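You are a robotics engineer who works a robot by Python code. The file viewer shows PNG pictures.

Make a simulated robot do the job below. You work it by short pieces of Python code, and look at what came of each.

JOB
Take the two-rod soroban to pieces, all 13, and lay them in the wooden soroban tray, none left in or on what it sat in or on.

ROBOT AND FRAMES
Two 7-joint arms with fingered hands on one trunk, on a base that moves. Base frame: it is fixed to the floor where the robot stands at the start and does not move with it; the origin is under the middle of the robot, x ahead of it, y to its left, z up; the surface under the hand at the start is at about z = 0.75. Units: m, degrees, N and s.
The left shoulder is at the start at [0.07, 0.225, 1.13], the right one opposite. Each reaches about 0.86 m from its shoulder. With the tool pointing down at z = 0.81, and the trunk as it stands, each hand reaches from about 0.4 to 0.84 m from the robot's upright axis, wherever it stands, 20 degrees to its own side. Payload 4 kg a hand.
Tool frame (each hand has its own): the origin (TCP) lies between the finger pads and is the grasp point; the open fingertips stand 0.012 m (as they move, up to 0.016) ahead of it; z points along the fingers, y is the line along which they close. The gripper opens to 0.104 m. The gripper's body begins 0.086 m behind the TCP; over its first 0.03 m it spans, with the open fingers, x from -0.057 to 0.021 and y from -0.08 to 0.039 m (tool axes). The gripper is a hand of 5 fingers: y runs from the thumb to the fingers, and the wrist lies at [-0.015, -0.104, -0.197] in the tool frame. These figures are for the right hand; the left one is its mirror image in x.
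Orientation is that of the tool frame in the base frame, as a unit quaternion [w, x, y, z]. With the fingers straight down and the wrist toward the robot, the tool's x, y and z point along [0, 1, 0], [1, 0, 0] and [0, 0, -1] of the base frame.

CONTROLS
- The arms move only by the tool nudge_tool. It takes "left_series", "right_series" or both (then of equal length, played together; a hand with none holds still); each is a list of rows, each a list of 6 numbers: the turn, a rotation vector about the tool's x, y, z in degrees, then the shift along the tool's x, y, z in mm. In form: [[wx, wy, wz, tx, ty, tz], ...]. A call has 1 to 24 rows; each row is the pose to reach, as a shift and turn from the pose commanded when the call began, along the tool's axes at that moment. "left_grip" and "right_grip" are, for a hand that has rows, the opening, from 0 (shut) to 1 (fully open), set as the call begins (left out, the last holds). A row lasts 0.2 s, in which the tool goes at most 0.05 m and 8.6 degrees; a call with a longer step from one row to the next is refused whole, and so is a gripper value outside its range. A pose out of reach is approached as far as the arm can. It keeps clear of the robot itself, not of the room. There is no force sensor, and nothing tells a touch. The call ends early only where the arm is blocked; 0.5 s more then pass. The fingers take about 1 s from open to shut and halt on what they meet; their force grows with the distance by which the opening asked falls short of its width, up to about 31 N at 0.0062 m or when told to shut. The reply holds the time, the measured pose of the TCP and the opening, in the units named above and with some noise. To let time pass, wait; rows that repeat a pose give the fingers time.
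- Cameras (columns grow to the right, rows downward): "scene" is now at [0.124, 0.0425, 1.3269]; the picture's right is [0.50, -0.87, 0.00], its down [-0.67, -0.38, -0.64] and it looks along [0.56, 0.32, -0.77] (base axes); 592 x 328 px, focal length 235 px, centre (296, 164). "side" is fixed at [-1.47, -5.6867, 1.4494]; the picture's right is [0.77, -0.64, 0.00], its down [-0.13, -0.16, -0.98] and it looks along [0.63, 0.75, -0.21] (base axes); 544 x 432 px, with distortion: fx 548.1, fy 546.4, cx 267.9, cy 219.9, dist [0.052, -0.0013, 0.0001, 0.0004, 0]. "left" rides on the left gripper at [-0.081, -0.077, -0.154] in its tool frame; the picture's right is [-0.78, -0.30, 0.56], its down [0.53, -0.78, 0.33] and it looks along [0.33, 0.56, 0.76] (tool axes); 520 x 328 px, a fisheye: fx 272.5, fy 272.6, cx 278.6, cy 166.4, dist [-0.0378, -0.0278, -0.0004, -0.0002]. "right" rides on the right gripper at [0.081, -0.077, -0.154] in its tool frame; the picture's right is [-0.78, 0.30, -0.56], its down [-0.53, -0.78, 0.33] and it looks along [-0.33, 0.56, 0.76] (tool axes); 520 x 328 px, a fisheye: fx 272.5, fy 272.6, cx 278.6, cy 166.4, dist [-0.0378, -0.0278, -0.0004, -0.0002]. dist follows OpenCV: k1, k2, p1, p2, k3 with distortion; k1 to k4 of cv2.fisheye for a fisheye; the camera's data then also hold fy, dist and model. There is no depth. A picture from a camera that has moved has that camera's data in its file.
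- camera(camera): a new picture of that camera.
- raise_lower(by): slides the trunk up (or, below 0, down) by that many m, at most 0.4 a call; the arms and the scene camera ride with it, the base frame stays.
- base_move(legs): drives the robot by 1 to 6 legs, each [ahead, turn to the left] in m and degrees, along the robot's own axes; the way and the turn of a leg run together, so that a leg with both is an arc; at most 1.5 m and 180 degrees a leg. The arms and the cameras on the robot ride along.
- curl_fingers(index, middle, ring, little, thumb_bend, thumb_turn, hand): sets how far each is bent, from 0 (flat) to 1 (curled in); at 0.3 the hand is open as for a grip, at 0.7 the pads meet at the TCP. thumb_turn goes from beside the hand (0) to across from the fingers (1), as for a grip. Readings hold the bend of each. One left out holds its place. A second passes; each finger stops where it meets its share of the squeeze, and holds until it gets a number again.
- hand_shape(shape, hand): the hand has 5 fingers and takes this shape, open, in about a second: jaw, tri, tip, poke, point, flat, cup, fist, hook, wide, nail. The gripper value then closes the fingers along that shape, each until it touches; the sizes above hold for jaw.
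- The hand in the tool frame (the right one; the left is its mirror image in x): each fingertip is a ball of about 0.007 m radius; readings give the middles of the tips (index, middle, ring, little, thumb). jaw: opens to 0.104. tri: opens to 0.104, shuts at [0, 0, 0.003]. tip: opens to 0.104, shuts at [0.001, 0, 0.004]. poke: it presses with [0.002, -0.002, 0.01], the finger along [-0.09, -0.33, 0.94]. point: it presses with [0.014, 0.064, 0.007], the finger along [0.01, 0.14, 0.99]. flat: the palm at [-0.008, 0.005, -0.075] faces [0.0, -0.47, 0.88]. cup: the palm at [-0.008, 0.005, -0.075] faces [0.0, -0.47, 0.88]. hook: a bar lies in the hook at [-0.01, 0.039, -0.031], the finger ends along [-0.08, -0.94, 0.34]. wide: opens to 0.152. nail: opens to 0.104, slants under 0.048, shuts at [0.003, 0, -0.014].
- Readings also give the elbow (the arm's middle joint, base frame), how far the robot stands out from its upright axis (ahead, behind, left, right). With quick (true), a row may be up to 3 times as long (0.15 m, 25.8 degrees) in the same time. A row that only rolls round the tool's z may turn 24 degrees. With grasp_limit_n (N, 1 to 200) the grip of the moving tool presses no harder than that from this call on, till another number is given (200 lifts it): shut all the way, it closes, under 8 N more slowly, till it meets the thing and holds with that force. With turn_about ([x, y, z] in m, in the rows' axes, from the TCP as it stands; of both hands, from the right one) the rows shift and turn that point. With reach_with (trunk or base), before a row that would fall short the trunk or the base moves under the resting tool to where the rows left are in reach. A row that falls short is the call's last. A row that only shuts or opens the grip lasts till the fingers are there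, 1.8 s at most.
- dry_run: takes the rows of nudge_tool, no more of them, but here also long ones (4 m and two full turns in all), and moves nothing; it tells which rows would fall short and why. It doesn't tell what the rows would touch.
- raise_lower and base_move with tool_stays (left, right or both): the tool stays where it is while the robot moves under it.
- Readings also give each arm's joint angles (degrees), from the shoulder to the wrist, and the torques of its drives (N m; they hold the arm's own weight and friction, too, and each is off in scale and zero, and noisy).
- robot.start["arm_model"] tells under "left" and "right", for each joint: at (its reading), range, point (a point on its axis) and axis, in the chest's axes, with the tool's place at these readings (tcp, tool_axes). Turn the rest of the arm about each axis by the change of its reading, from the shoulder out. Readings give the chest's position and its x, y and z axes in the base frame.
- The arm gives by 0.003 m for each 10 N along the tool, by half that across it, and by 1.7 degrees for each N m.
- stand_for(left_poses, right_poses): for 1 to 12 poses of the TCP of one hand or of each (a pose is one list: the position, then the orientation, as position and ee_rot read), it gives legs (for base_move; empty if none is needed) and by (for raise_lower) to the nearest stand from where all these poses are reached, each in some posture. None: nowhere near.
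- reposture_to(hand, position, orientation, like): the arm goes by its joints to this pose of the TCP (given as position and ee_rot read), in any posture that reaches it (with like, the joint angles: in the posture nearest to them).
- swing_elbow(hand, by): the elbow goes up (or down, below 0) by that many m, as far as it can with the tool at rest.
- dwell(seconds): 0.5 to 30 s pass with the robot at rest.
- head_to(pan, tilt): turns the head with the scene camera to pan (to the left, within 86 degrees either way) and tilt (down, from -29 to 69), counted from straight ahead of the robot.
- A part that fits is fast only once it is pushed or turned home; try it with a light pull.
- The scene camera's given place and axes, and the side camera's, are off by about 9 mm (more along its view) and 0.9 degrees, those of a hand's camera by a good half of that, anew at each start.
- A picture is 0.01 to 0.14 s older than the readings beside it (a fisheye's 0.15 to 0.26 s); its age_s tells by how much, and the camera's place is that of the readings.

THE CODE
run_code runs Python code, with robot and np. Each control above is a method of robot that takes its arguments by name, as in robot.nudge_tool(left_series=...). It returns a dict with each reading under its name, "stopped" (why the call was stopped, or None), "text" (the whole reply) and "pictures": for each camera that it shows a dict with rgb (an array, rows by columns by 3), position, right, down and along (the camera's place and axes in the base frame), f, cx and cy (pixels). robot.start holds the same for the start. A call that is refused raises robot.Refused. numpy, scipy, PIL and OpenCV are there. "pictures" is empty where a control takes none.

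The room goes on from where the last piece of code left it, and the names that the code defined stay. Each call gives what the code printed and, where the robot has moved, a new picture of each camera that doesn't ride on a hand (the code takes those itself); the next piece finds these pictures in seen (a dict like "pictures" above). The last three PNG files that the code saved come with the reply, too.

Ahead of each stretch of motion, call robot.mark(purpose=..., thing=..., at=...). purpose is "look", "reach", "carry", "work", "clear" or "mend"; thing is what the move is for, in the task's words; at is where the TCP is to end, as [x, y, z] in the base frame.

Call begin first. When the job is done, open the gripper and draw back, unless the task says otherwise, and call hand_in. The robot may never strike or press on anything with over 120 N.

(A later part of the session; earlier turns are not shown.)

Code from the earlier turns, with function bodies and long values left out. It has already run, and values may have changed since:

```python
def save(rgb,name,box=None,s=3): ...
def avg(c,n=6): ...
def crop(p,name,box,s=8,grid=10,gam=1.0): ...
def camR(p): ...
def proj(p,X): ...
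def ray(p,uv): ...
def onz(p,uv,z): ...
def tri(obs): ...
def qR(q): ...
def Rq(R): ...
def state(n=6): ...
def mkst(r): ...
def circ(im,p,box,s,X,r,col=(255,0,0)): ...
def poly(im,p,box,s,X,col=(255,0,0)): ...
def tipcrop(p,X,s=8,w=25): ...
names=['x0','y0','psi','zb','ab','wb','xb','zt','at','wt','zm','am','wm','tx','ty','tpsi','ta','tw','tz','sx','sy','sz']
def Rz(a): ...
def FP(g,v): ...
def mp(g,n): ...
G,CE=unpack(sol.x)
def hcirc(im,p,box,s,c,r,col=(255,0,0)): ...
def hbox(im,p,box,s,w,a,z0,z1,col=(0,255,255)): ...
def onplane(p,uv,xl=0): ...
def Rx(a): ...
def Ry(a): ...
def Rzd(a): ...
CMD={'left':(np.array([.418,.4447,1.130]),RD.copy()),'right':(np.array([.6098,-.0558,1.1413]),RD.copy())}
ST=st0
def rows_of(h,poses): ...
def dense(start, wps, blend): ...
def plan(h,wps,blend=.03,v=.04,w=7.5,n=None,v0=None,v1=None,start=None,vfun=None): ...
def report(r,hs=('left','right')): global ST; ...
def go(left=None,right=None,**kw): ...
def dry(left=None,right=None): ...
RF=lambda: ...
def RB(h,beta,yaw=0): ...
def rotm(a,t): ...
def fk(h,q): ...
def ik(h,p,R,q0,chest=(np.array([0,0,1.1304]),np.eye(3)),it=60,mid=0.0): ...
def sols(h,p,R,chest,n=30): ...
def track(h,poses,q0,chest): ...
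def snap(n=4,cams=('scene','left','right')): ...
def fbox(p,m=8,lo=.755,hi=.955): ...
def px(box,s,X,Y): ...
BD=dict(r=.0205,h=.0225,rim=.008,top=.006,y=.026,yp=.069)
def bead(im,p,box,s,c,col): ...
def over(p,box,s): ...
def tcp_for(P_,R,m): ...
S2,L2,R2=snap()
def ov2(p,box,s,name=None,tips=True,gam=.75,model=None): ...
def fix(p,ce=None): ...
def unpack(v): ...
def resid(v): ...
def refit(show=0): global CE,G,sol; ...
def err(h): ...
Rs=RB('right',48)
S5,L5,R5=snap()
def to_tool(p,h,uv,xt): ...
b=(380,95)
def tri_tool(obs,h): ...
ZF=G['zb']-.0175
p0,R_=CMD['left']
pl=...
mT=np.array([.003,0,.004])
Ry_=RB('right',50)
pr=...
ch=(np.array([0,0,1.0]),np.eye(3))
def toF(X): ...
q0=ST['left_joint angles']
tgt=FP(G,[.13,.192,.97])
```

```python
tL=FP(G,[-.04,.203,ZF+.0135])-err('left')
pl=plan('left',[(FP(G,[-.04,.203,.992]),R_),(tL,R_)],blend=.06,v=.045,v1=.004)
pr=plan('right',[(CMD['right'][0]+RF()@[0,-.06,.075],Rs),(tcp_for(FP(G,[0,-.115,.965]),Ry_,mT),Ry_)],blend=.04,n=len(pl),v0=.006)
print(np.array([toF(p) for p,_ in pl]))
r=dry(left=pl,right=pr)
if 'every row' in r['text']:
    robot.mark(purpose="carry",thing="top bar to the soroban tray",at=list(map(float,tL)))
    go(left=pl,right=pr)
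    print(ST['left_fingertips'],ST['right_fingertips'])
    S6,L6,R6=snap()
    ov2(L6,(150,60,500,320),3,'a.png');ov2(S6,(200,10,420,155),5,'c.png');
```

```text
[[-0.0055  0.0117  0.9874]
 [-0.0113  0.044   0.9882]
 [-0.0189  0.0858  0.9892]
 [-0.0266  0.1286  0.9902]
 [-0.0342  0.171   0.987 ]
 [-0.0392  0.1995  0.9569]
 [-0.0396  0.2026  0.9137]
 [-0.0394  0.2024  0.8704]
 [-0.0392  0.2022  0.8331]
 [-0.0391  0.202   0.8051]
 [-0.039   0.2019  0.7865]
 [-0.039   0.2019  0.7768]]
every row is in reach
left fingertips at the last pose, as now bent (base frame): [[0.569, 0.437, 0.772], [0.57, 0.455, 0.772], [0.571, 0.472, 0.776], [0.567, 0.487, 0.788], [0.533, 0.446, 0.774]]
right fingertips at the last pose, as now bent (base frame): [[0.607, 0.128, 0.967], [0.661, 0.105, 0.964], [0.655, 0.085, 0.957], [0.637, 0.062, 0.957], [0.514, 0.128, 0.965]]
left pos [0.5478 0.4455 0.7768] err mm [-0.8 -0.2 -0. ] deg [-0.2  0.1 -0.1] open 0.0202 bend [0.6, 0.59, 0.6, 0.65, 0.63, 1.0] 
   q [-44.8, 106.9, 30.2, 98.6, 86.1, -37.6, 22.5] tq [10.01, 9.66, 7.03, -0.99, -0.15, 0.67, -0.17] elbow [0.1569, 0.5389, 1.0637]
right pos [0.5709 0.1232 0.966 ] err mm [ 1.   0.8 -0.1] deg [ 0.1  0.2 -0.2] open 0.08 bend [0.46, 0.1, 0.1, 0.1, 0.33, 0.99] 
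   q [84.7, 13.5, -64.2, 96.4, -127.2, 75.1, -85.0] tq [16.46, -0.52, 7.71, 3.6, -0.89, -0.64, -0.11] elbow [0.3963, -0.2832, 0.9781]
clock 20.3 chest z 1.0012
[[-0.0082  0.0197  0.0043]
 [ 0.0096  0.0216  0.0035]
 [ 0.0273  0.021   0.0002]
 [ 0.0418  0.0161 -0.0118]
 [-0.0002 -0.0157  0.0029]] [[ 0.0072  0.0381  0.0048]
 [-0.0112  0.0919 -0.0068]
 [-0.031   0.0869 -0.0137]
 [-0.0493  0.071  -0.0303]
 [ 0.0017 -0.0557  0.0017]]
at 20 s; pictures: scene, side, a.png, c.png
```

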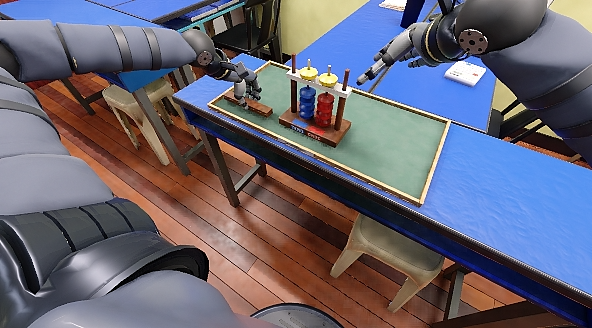

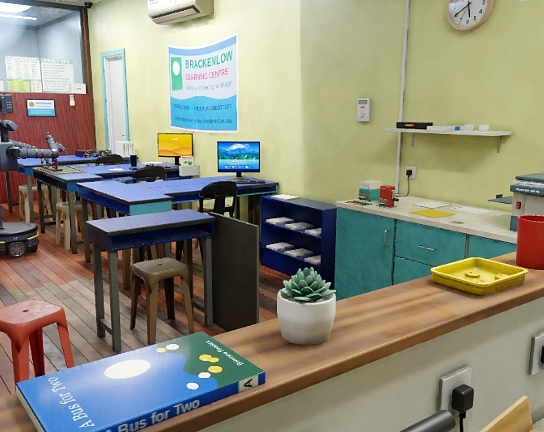

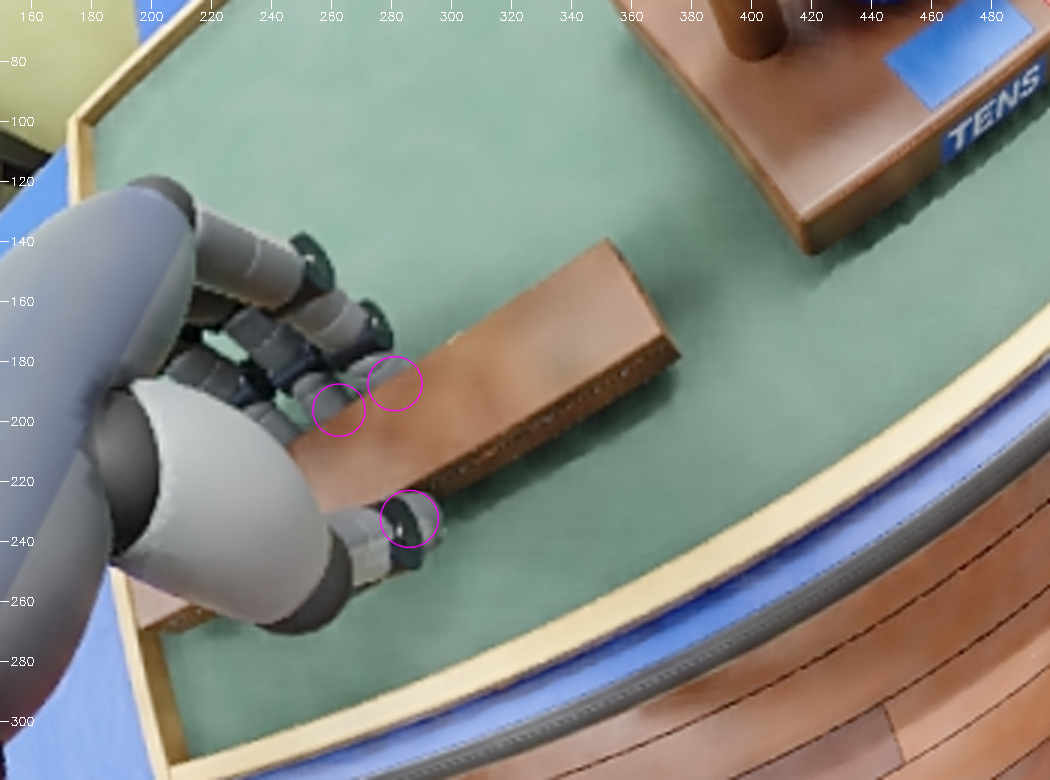

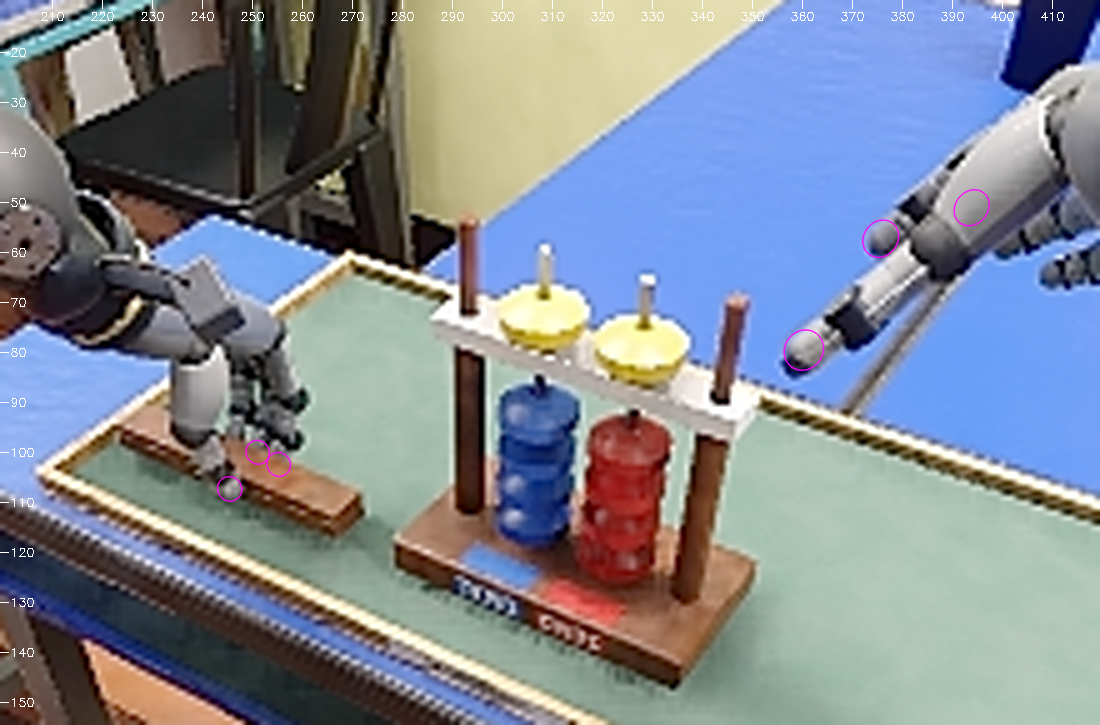

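```python
b=(150,60);Lf=fix(L6)
print('base NL top',onplane(Lf,px(b,3,803,221),-.0476),'bottom',onplane(Lf,px(b,3,811,256),-.0476))
for n,X,Y,z in [('rail FR',607,239,.7803),('rail NR',668,332,.7803),('rail NL top',141,628,.7803),('rail NL bot',162,635,.7653),('rail NR bot',681,356,.7653),('rim inner NL top',168,766,.7696),('rim inner NL bottom',188,762,.7615),('rim inner FL top',78,122,.7696),('rim inner FL bot',95,125,.7615)]:
    print(n,toF(onz(Lf,px(b,3,X,Y),z)))
print(onplane(Lf,px(b,3,188,762),-.091))
crop(L6,'a.png',(170,230,260,328),10,gam=.8);crop(L6,'b.png',(330,40,500,200),6,gam=.8);
```

```text
base NL top [-0.0476  0.0879  0.7821] bottom [-0.0476  0.0881  0.7637]
rail FR [-0.0233  0.1273  0.7803]
rail NR [-0.051   0.1259  0.7803]
rail NL top [-0.0509  0.296   0.7803]
rail NL bot [-0.0498  0.3034  0.7653]
rail NR bot [-0.0513  0.127   0.7653]
rim inner NL top [-0.0928  0.3108  0.7696]
rim inner NL bottom [-0.092   0.31    0.7615]
rim inner FL top [0.2045 0.3091 0.7696]
rim inner FL bot [0.2039 0.3051 0.7615]
[-0.091   0.3163  0.7557]
at 20 s; pictures: a.png, b.png
```

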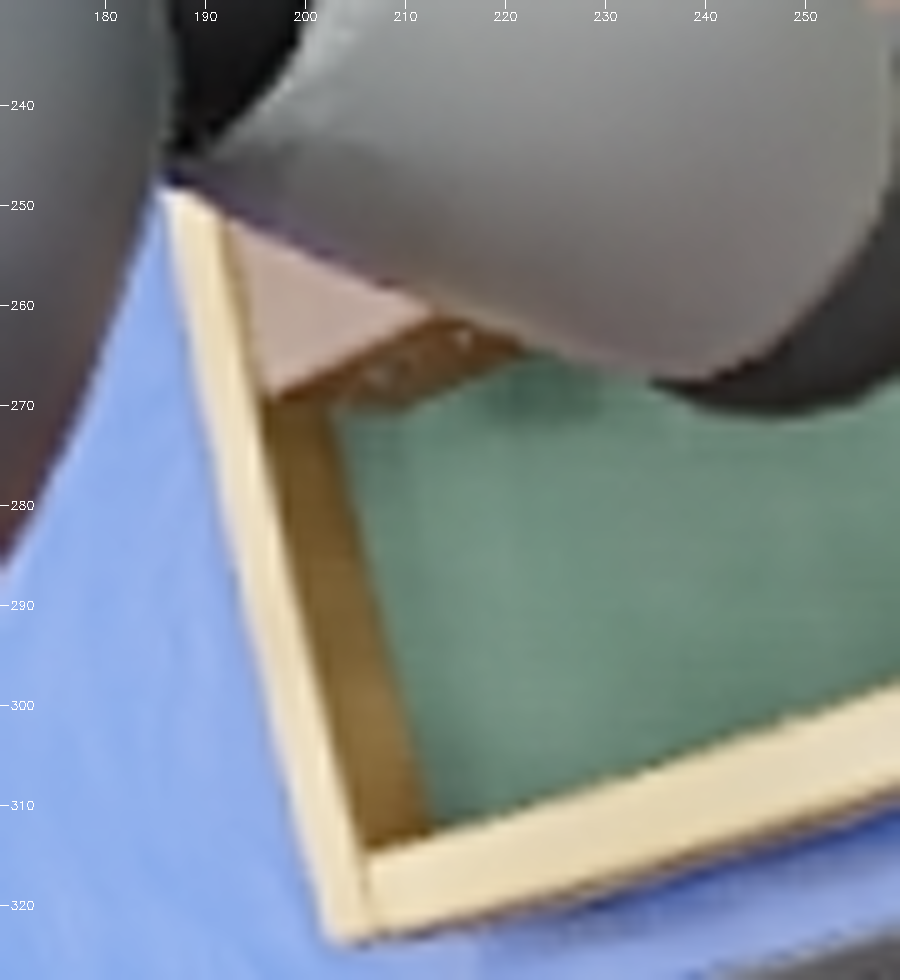

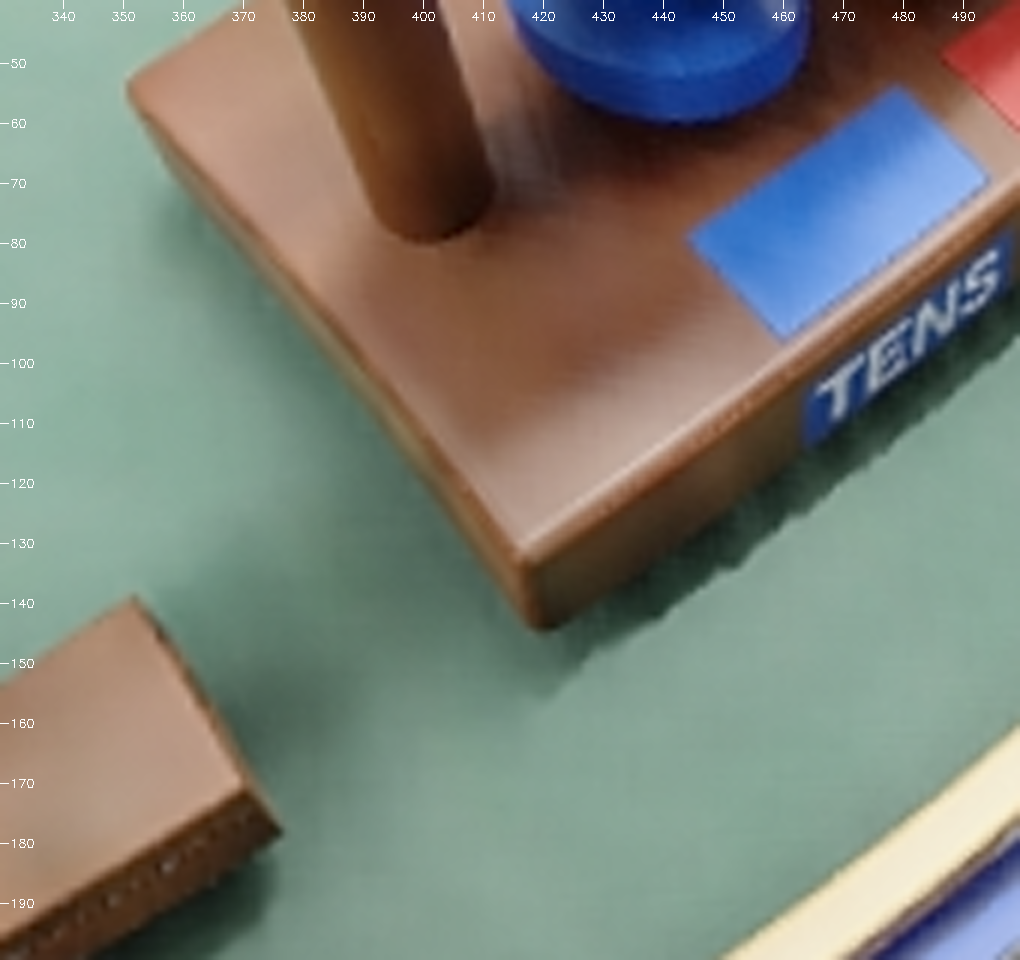

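```python
p0,R_=CMD['left']
go(left=[(p0+[0,0,-.0025],R_)])
robot.mark(purpose="clear",thing="top bar",at=list(map(float,p0+[0,0,.11])))
p0,R_=CMD['left']
pl=[(p0,R_),(p0,R_)]+plan('left',[(p0+[-.01,0,.11],R_)],v0=.006,v1=.02)
go(left=pl,left_grip=.45)
robot.mark(purpose="reach",thing="yellow beads",at=list(map(float,FP(G,[0,-.026,.91]))))
r=robot.hand_shape(shape='tip',hand='right');report(r,['right']);print(ST['right_fingertips'])
S7,L7,R7=snap()
ov2(S7,(200,0,450,155),5,'a.png');ov2(R7,(100,40,440,328),3,'b.png');ov2(L7,(150,0,520,328),3,'c.png');
```

```text
left pos [0.5489 0.4461 0.7735] err mm [ 0.3  0.4 -0.8] deg [-0.2  0.1 -0.1] open 0.0202 bend [0.6, 0.59, 0.6, 0.66, 0.63, 1.0] 
   q [-45.2, 107.0, 30.1, 98.6, 85.9, -37.0, 22.8] tq [10.36, 9.11, 7.45, -1.46, -0.1, 0.7, -0.24] elbow [0.1591, 0.5389, 1.063]
clock 20.9 chest z 1.0012
left pos [0.54   0.4454 0.8835] err mm [ 1.4 -0.3 -0.8] deg [-0.2  0.1 -0.1] open 0.0458 bend [0.51, 0.52, 0.52, 0.53, 0.53, 1.0] 
   q [-30.4, 105.4, 33.3, 99.1, 93.3, -54.2, 17.2] tq [9.2, 11.36, 6.73, -1.66, -0.09, 0.73, -0.2] elbow [0.1344, 0.5413, 1.0782]
clock 23.6 chest z 1.0012
right pos [0.5707 0.1231 0.9659] err mm [ 0.8  0.7 -0.2] deg [ 0.1  0.2 -0.2] open 0.0971 bend [0.31, 0.91, 0.91, 0.92, 0.34, 0.97] 
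   q [84.7, 13.5, -64.2, 96.4, -127.2, 75.1, -84.9] tq [17.15, -0.17, 7.27, 3.2, -0.79, -0.68, -0.21] elbow [0.3963, -0.2832, 0.9781]
clock 24.5 chest z 1.0012
[[ 0.0014  0.0574  0.0037]
 [-0.0088 -0.0029 -0.0447]
 [-0.0246 -0.0067 -0.048 ]
 [-0.0373 -0.0081 -0.056 ]
 [ 0.     -0.0588  0.0024]]
at 26 s; pictures: scene, side, a.png, b.png, c.png
```

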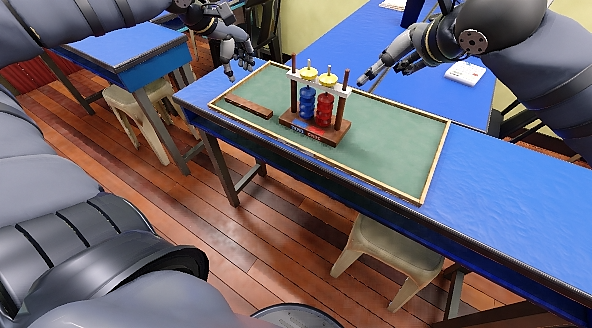

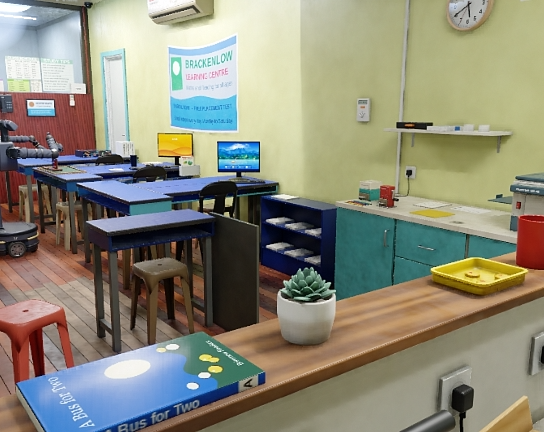

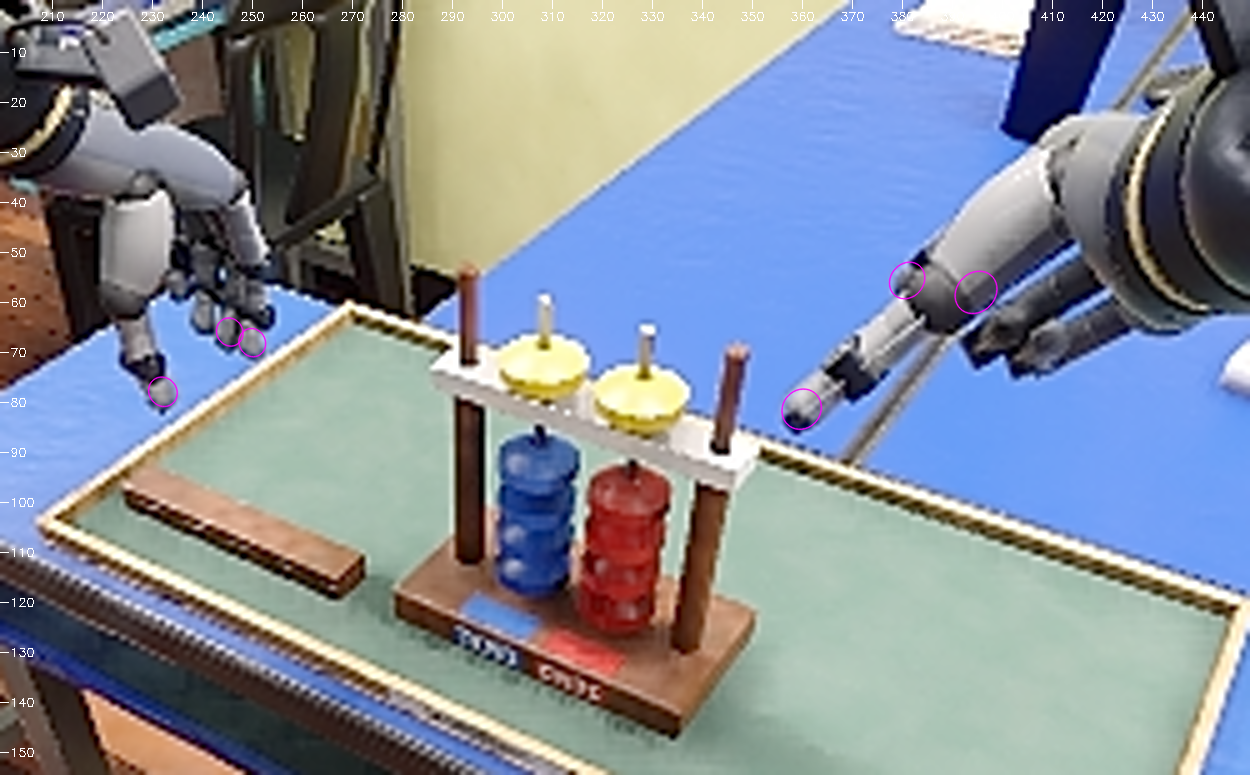

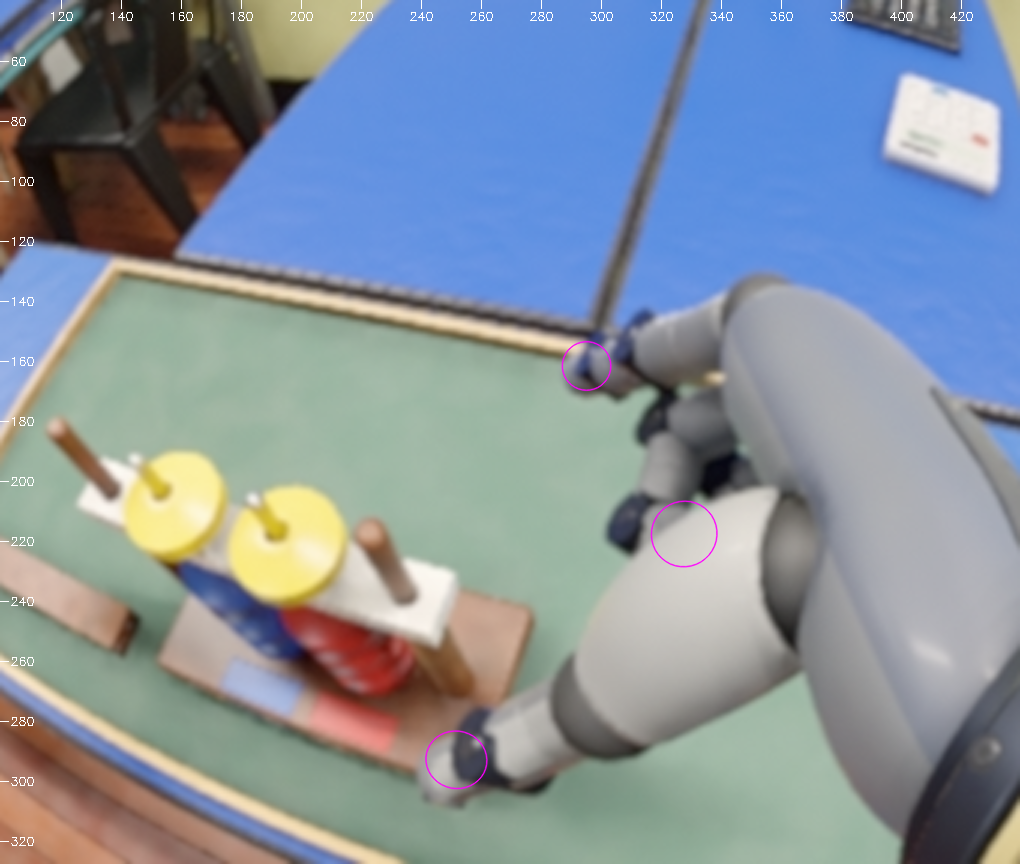

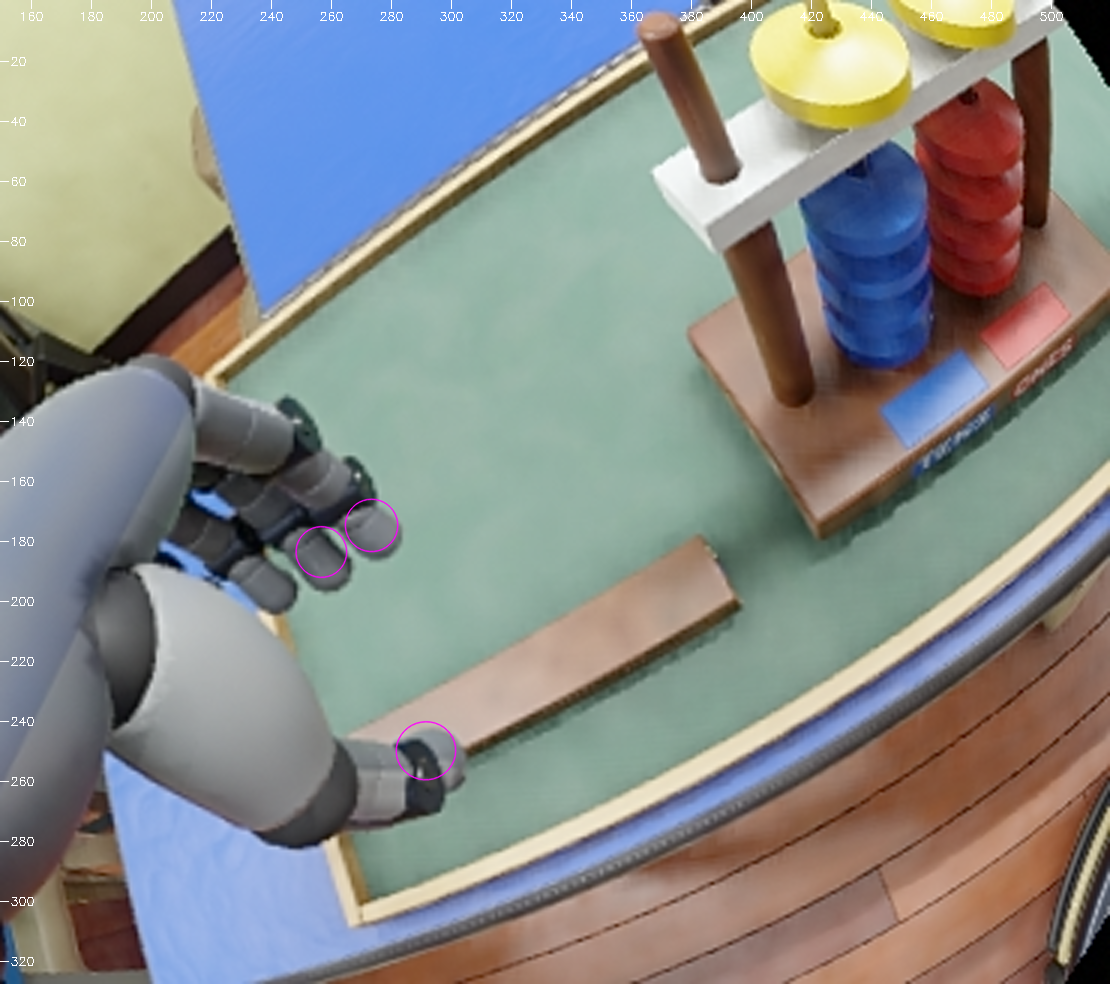

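```python
r=robot.curl_fingers(hand='right',middle=0,ring=0,little=0);report(r,['right']);print(ST['right_fingertips'])
names+=['x1','y1','psi1']
def mp2(g,n): return mp(g,n)
def ovm(im,p,box,s,levels=(4,4),yel=(1,1),beam=True):
    for sy,lv,ye in zip((1,-1),levels,yel):
        for i in {0,lv-1}:
            if lv>0: bead(im,p,box,s,FP(G,[0,sy*BD['y'],G['zb']+BD['h']*(i+.5)]),(255,255,0))
        if ye: bead(im,p,box,s,FP(G,[0,sy*BD['y'],G['zm']+BD['h']*.5]),(255,0,0))
        hcirc(im,p,box,s,FP(G,[0,sy*BD['yp'],G['zb']]),.008,(255,255,0))
        hcirc(im,p,box,s,FP(G,[0,sy*BD['yp'],.947]),.004,(0,255,0));hcirc(im,p,box,s,FP(G,[0,sy*BD['y'],.944]),.003,(0,255,0))
    if beam: hbox(im,p,box,s,G['wm'],G['am'],G['zm']-.01,G['zm'])
    hbox(im,p,box,s,G['wb'],G['ab'],G['zb']-.018,G['zb'])
names=names[:-3]
BD.update(r=.02,yp=.068)
ov2(R7,(105,165,290,310),6,'a.png',model=ovm);ov2(L7,(355,0,520,190),6,'b.png',model=ovm);ov2(R5,(50,0,360,310),3,'c.png',model=ovm);
```

```text
right pos [0.5708 0.1231 0.9659] err mm [ 0.9  0.7 -0.2] deg [ 0.1  0.2 -0.2] open 0.1016 bend [0.31, 0.75, 0.77, 0.8, 0.34, 0.97] 
   q [84.7, 13.5, -64.2, 96.4, -127.2, 75.1, -85.0] tq [16.32, 0.49, 7.1, 3.17, -0.75, -0.67, -0.12] elbow [0.3963, -0.2832, 0.9781]
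clock 28.8 chest z 1.0012
[[ 0.0014  0.0574  0.0037]
 [-0.0105  0.011  -0.0173]
 [-0.0275  0.0063 -0.0247]
 [-0.0377  0.0007 -0.0377]
 [ 0.     -0.0588  0.0024]]
at 29 s; pictures: scene, side, a.png, b.png, c.png
```

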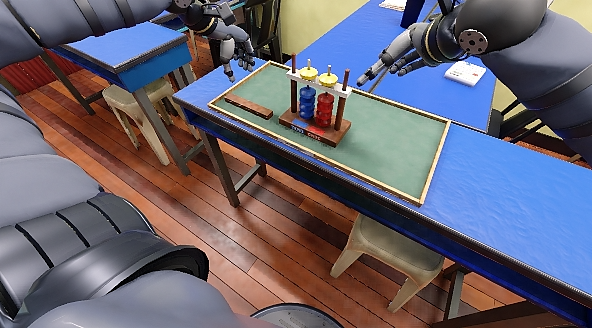

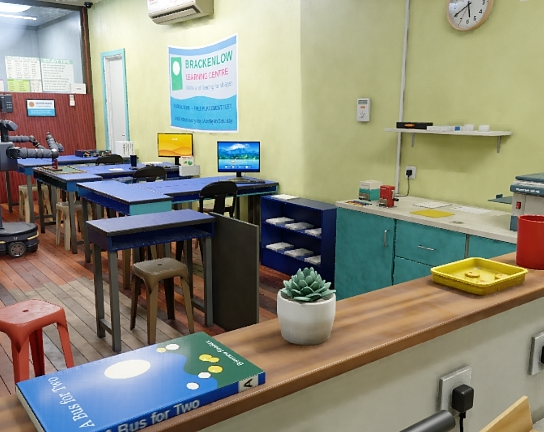

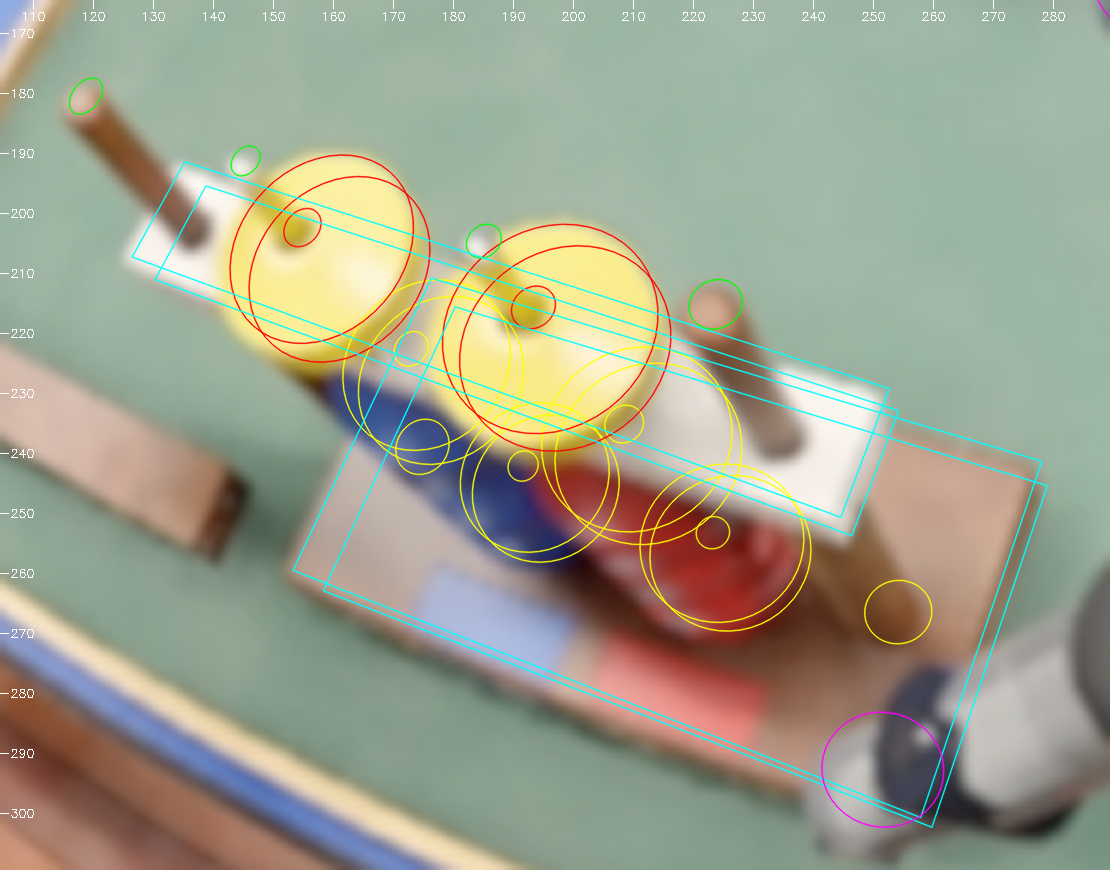

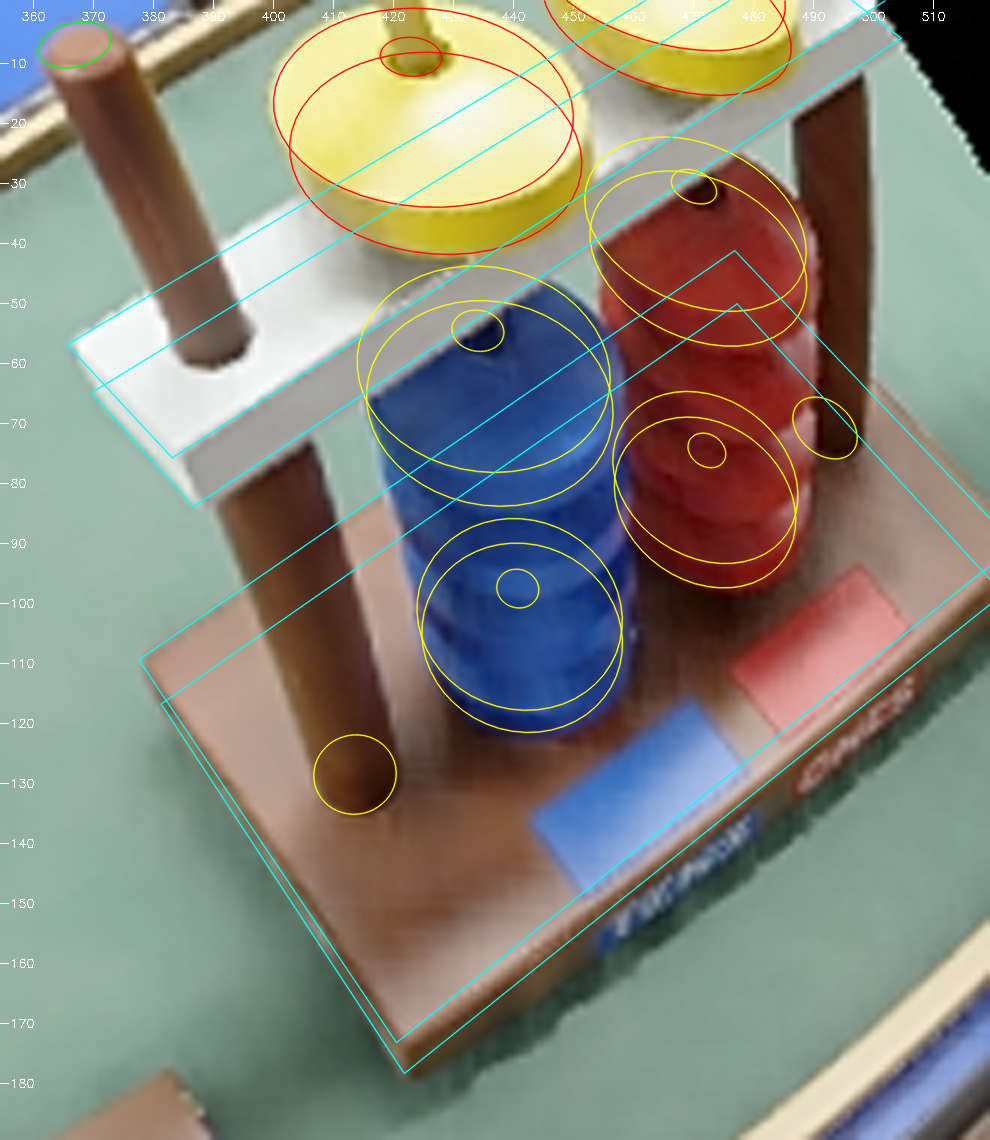

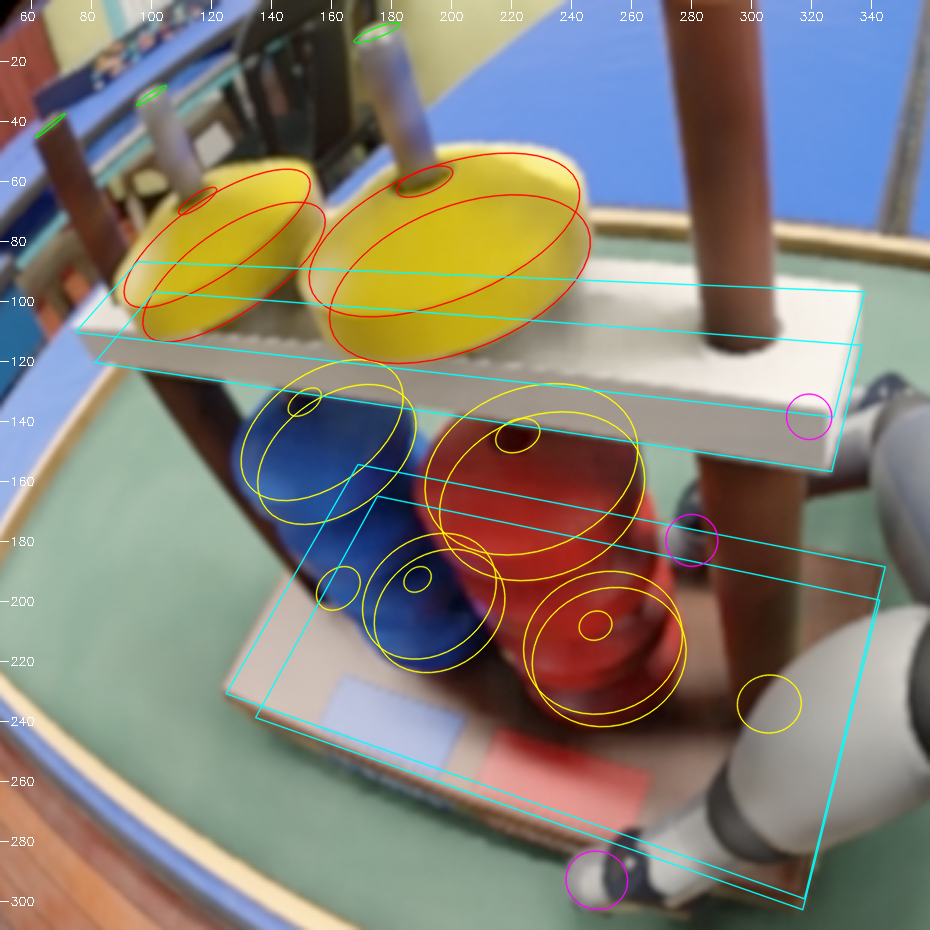

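```python
r=robot.dwell(seconds=.5);report(r,['right']);print(ST['right_fingertips'])
R8=snap(2,('right',))[0];ov2(R8,(100,40,440,328),3,'b.png');
```

```text
right pos [0.5708 0.1231 0.9659] err mm [ 0.9  0.7 -0.2] deg [ 0.1  0.2 -0.2] open 0.1017 bend [0.31, 0.56, 0.64, 0.71, 0.34, 0.97] 
   q [84.7, 13.5, -64.2, 96.4, -127.2, 75.1, -85.0] tq [16.79, -0.08, 7.15, 2.94, -0.79, -0.68, -0.13] elbow [0.3963, -0.2832, 0.9781]
clock 29.3 chest z 1.0012
[[ 0.0014  0.0574  0.0037]
 [-0.0097  0.0318 -0.0069]
 [-0.0275  0.0249 -0.0139]
 [-0.04    0.0167 -0.0269]
 [-0.0008 -0.0602  0.0018]]
at 29 s; pictures: scene, side, b.png
```

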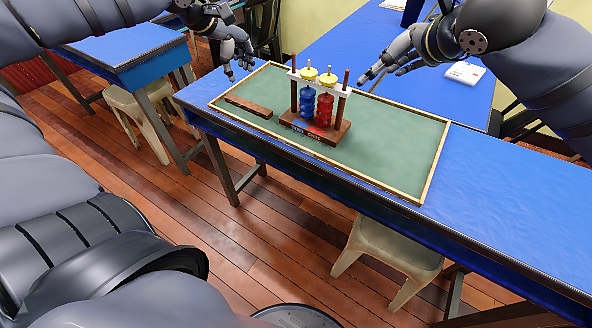

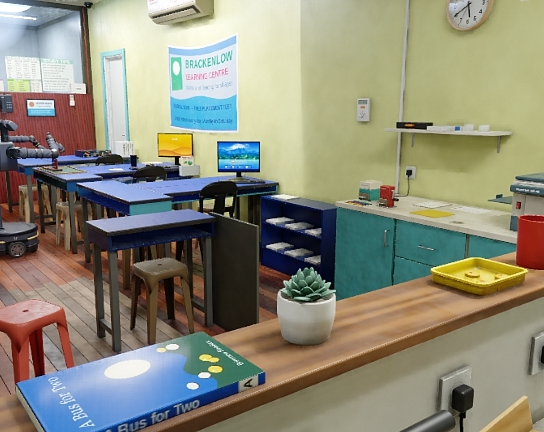

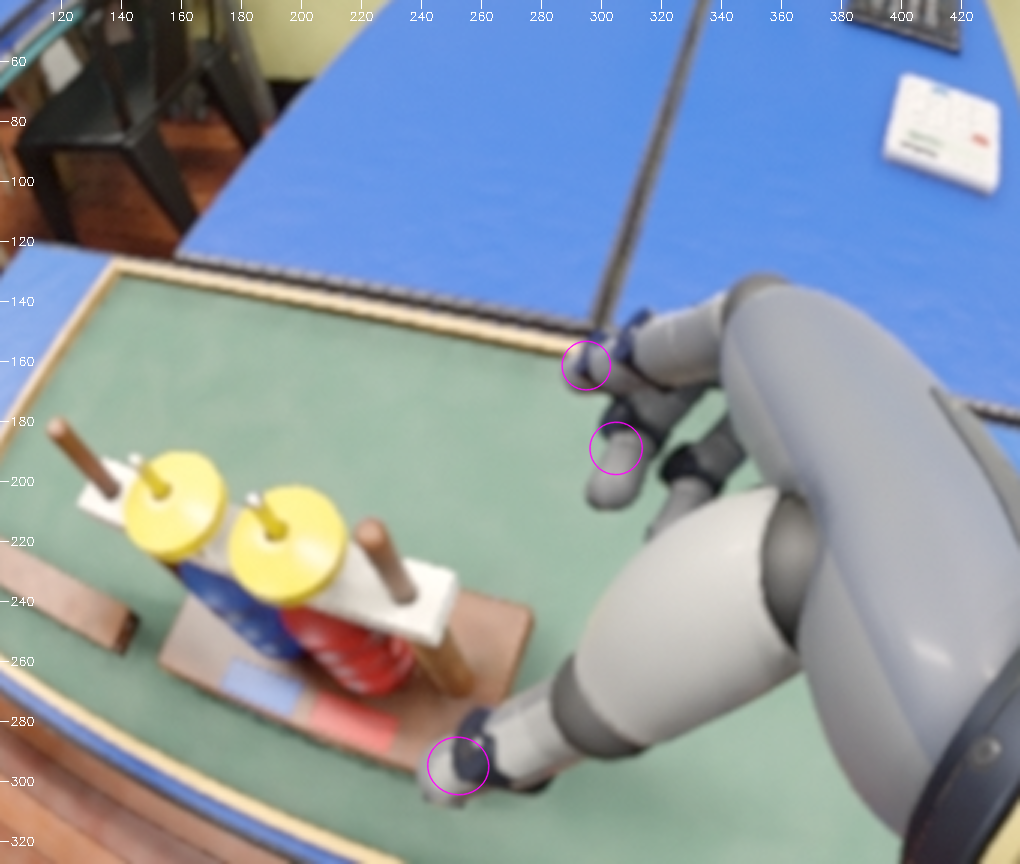

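```python
r=robot.dwell(seconds=1.8);report(r,['right']);print(ST['right_fingertips'])
G['x0']-=.0007;BD['r']=.0205
if max(r['right_bend'][1:4])<.3:
    mT=np.array([.003,0,.0038]);Rb=RB('right',42)
    cY=FP(G,[0,-BD['y'],G['zm']+.0113])
    t=tcp_for(cY,Rb,mT)-err('right')
    robot.mark(purpose="reach",thing="right yellow bead",at=list(map(float,t)))
    pr=plan('right',[(t+RF()@[0,-.02,.018],Rb),(t,Rb)],blend=.015,v=.03,v1=.004)
    go(right=pr);print(ST['right_fingertips'])
    S9,L9,R9=snap()
    ov2(R9,(130,100,400,328),4,'a.png',model=ovm);ov2(S9,(270,20,420,155),7,'b.png');ov2(L9,(355,0,520,120),6,'c.png');
```

```text
right pos [0.5708 0.1231 0.9659] err mm [ 0.9  0.7 -0.2] deg [ 0.1  0.2 -0.2] open 0.1016 bend [0.31, 0.13, 0.15, 0.21, 0.34, 0.97] 
   q [84.7, 13.5, -64.2, 96.4, -127.2, 75.1, -85.0] tq [16.64, -0.08, 7.27, 3.45, -0.8, -0.64, -0.17] elbow [0.3963, -0.2832, 0.9781]
clock 31.1 chest z 1.0012
[[ 0.0014  0.0574  0.0037]
 [-0.011   0.0883 -0.0078]
 [-0.0316  0.0798 -0.0133]
 [-0.0502  0.0642 -0.0279]
 [-0.0008 -0.0602  0.0018]]
right pos [0.5742 0.2117 0.9089] err mm [ 1.1  1.2 -1.3] deg [-0.2  0.1 -0. ] open 0.1015 bend [0.31, 0.0, 0.0, 0.0, 0.31, 0.99] 
   q [76.8, 3.4, -68.6, 89.0, -140.7, 64.3, -77.1] tq [16.53, -1.9, 7.05, 4.56, -0.89, -0.59, -0.12] elbow [0.3925, -0.2267, 0.9274]
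clock 32.7 chest z 0.9984
[[ 0.0014  0.0574  0.0037]
 [-0.0114  0.1061 -0.0195]
 [-0.033   0.0979 -0.0241]
 [-0.0528  0.0763 -0.0377]
 [ 0.0001 -0.0591  0.0021]]
at 33 s; pictures: scene, side, a.png, b.png, c.png
```

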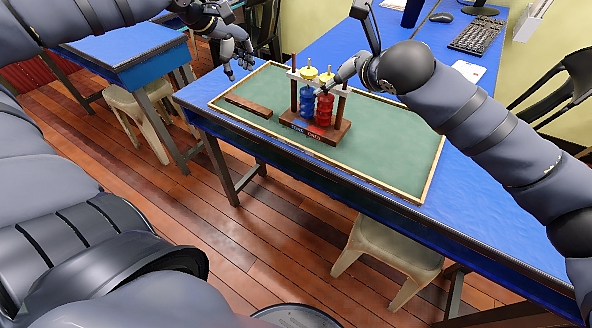

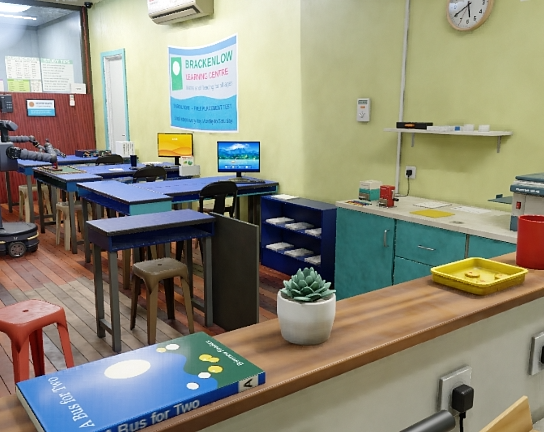

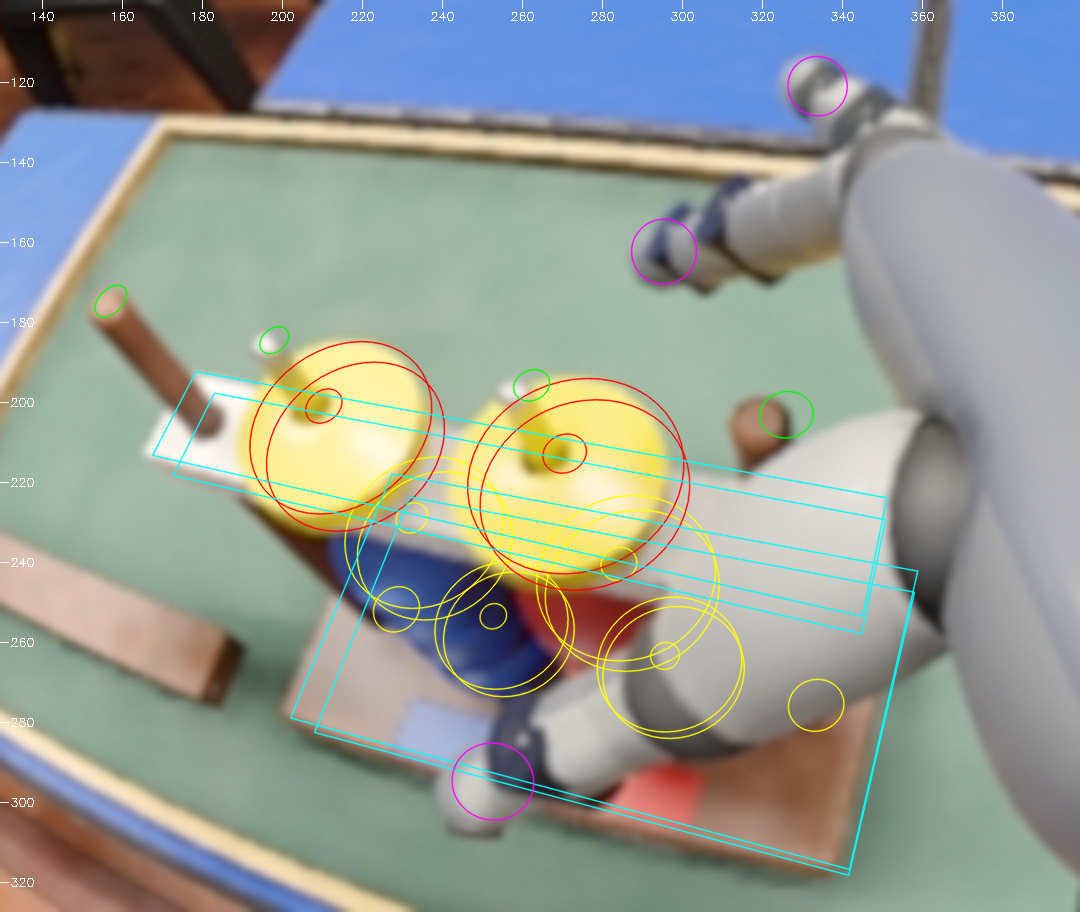

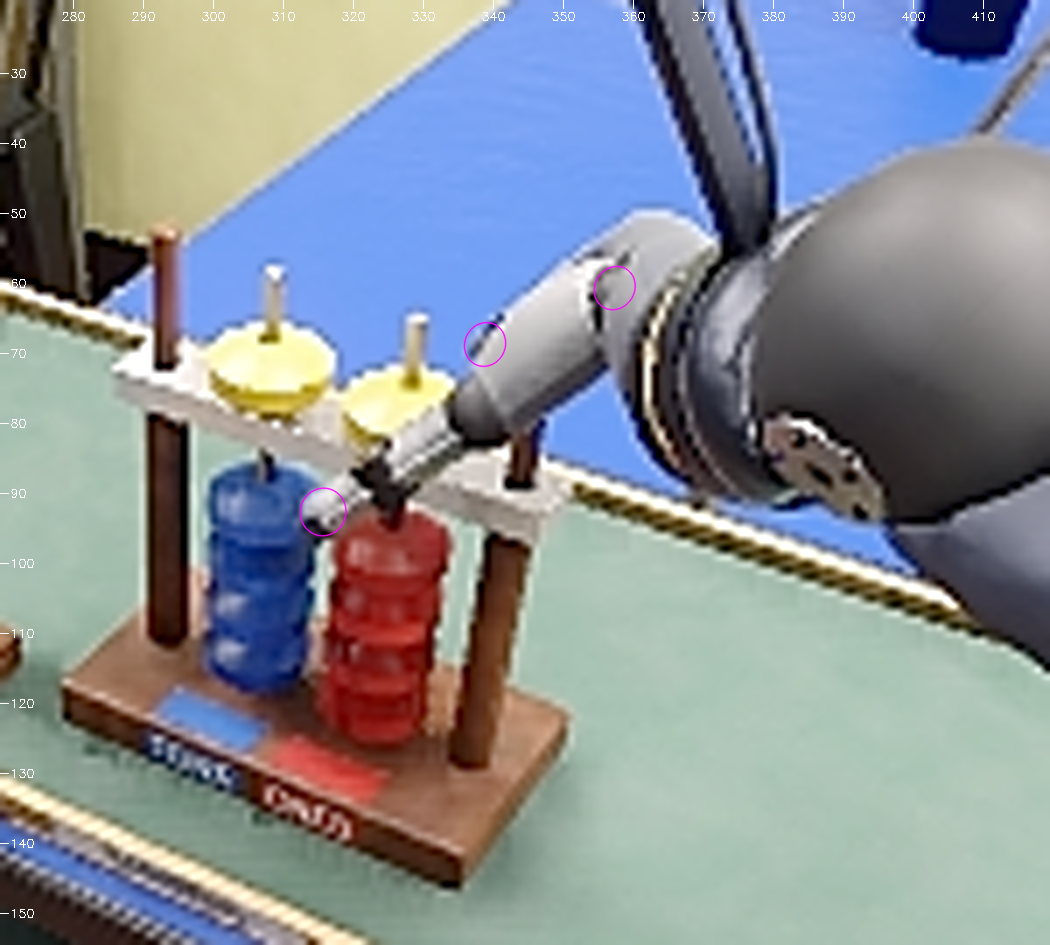

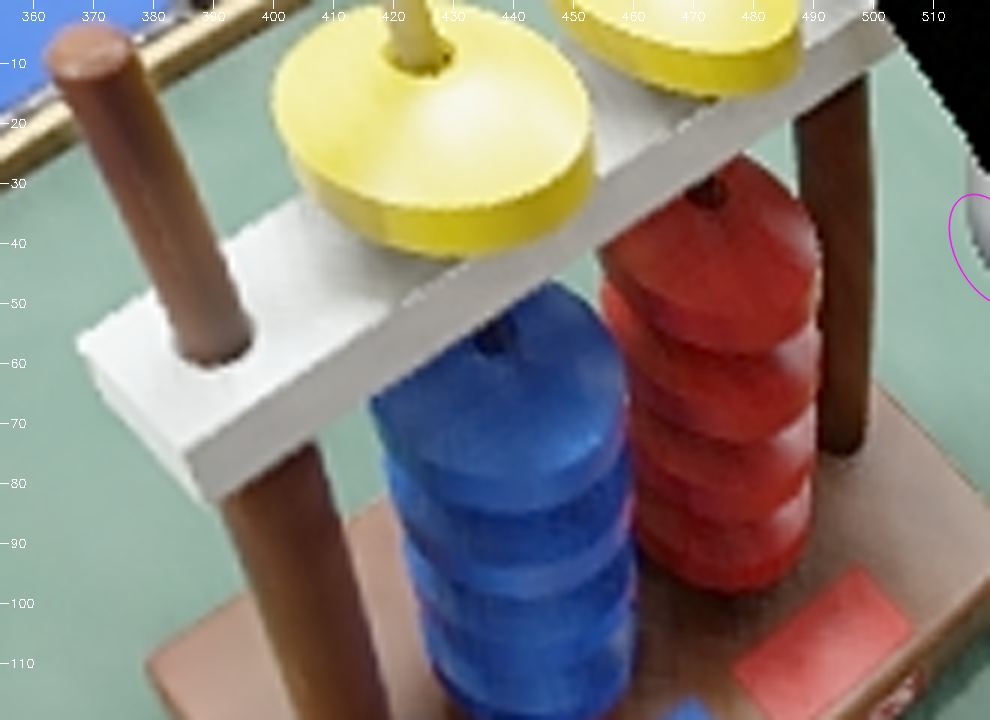

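```python
r=robot.curl_fingers(hand='right',index=.7,thumb_bend=.7,thumb_turn=1.0);report(r,['right']);print(ST['right_fingertips'][[0,4]])
r=robot.dwell(seconds=.6);report(r,['right']);print(ST['right_fingertips'][[0,4]])
S9,L9,R9=snap()
ov2(R9,(130,100,400,328),4,'a.png',model=ovm);ov2(S9,(270,20,420,155),7,'b.png');
```

```text
right pos [0.5751 0.2097 0.9099] err mm [ 2.  -0.8 -0.3] deg [-0.1  0.  -0.1] open 0.037 bend [0.6, 0.0, 0.0, 0.0, 0.07, 1.0] 
   q [76.9, 3.4, -68.6, 88.8, -140.8, 64.2, -77.2] tq [16.44, -2.32, 6.7, 5.5, -0.37, -0.45, -0.23] elbow [0.3949, -0.2248, 0.9308]
clock 34.0 chest z 0.9984
[[ 0.0073  0.0168  0.0057]
 [ 0.0012 -0.0344  0.0061]]
right pos [0.5756 0.2103 0.9099] err mm [ 2.5 -0.2 -0.3] deg [-0.1 -0.1 -0.3] open 0.0364 bend [0.67, 0.0, 0.0, 0.0, 0.09, 1.0] 
   q [76.9, 3.3, -68.6, 88.9, -141.0, 64.3, -77.0] tq [16.18, -2.37, 6.25, 4.54, -0.24, -0.26, -0.28] elbow [0.3949, -0.2248, 0.9308]
clock 34.6 chest z 0.9984
[[ 0.0075  0.0093  0.0039]
 [ 0.0039 -0.0408  0.0049]]
at 35 s; pictures: scene, side, a.png, b.png
```

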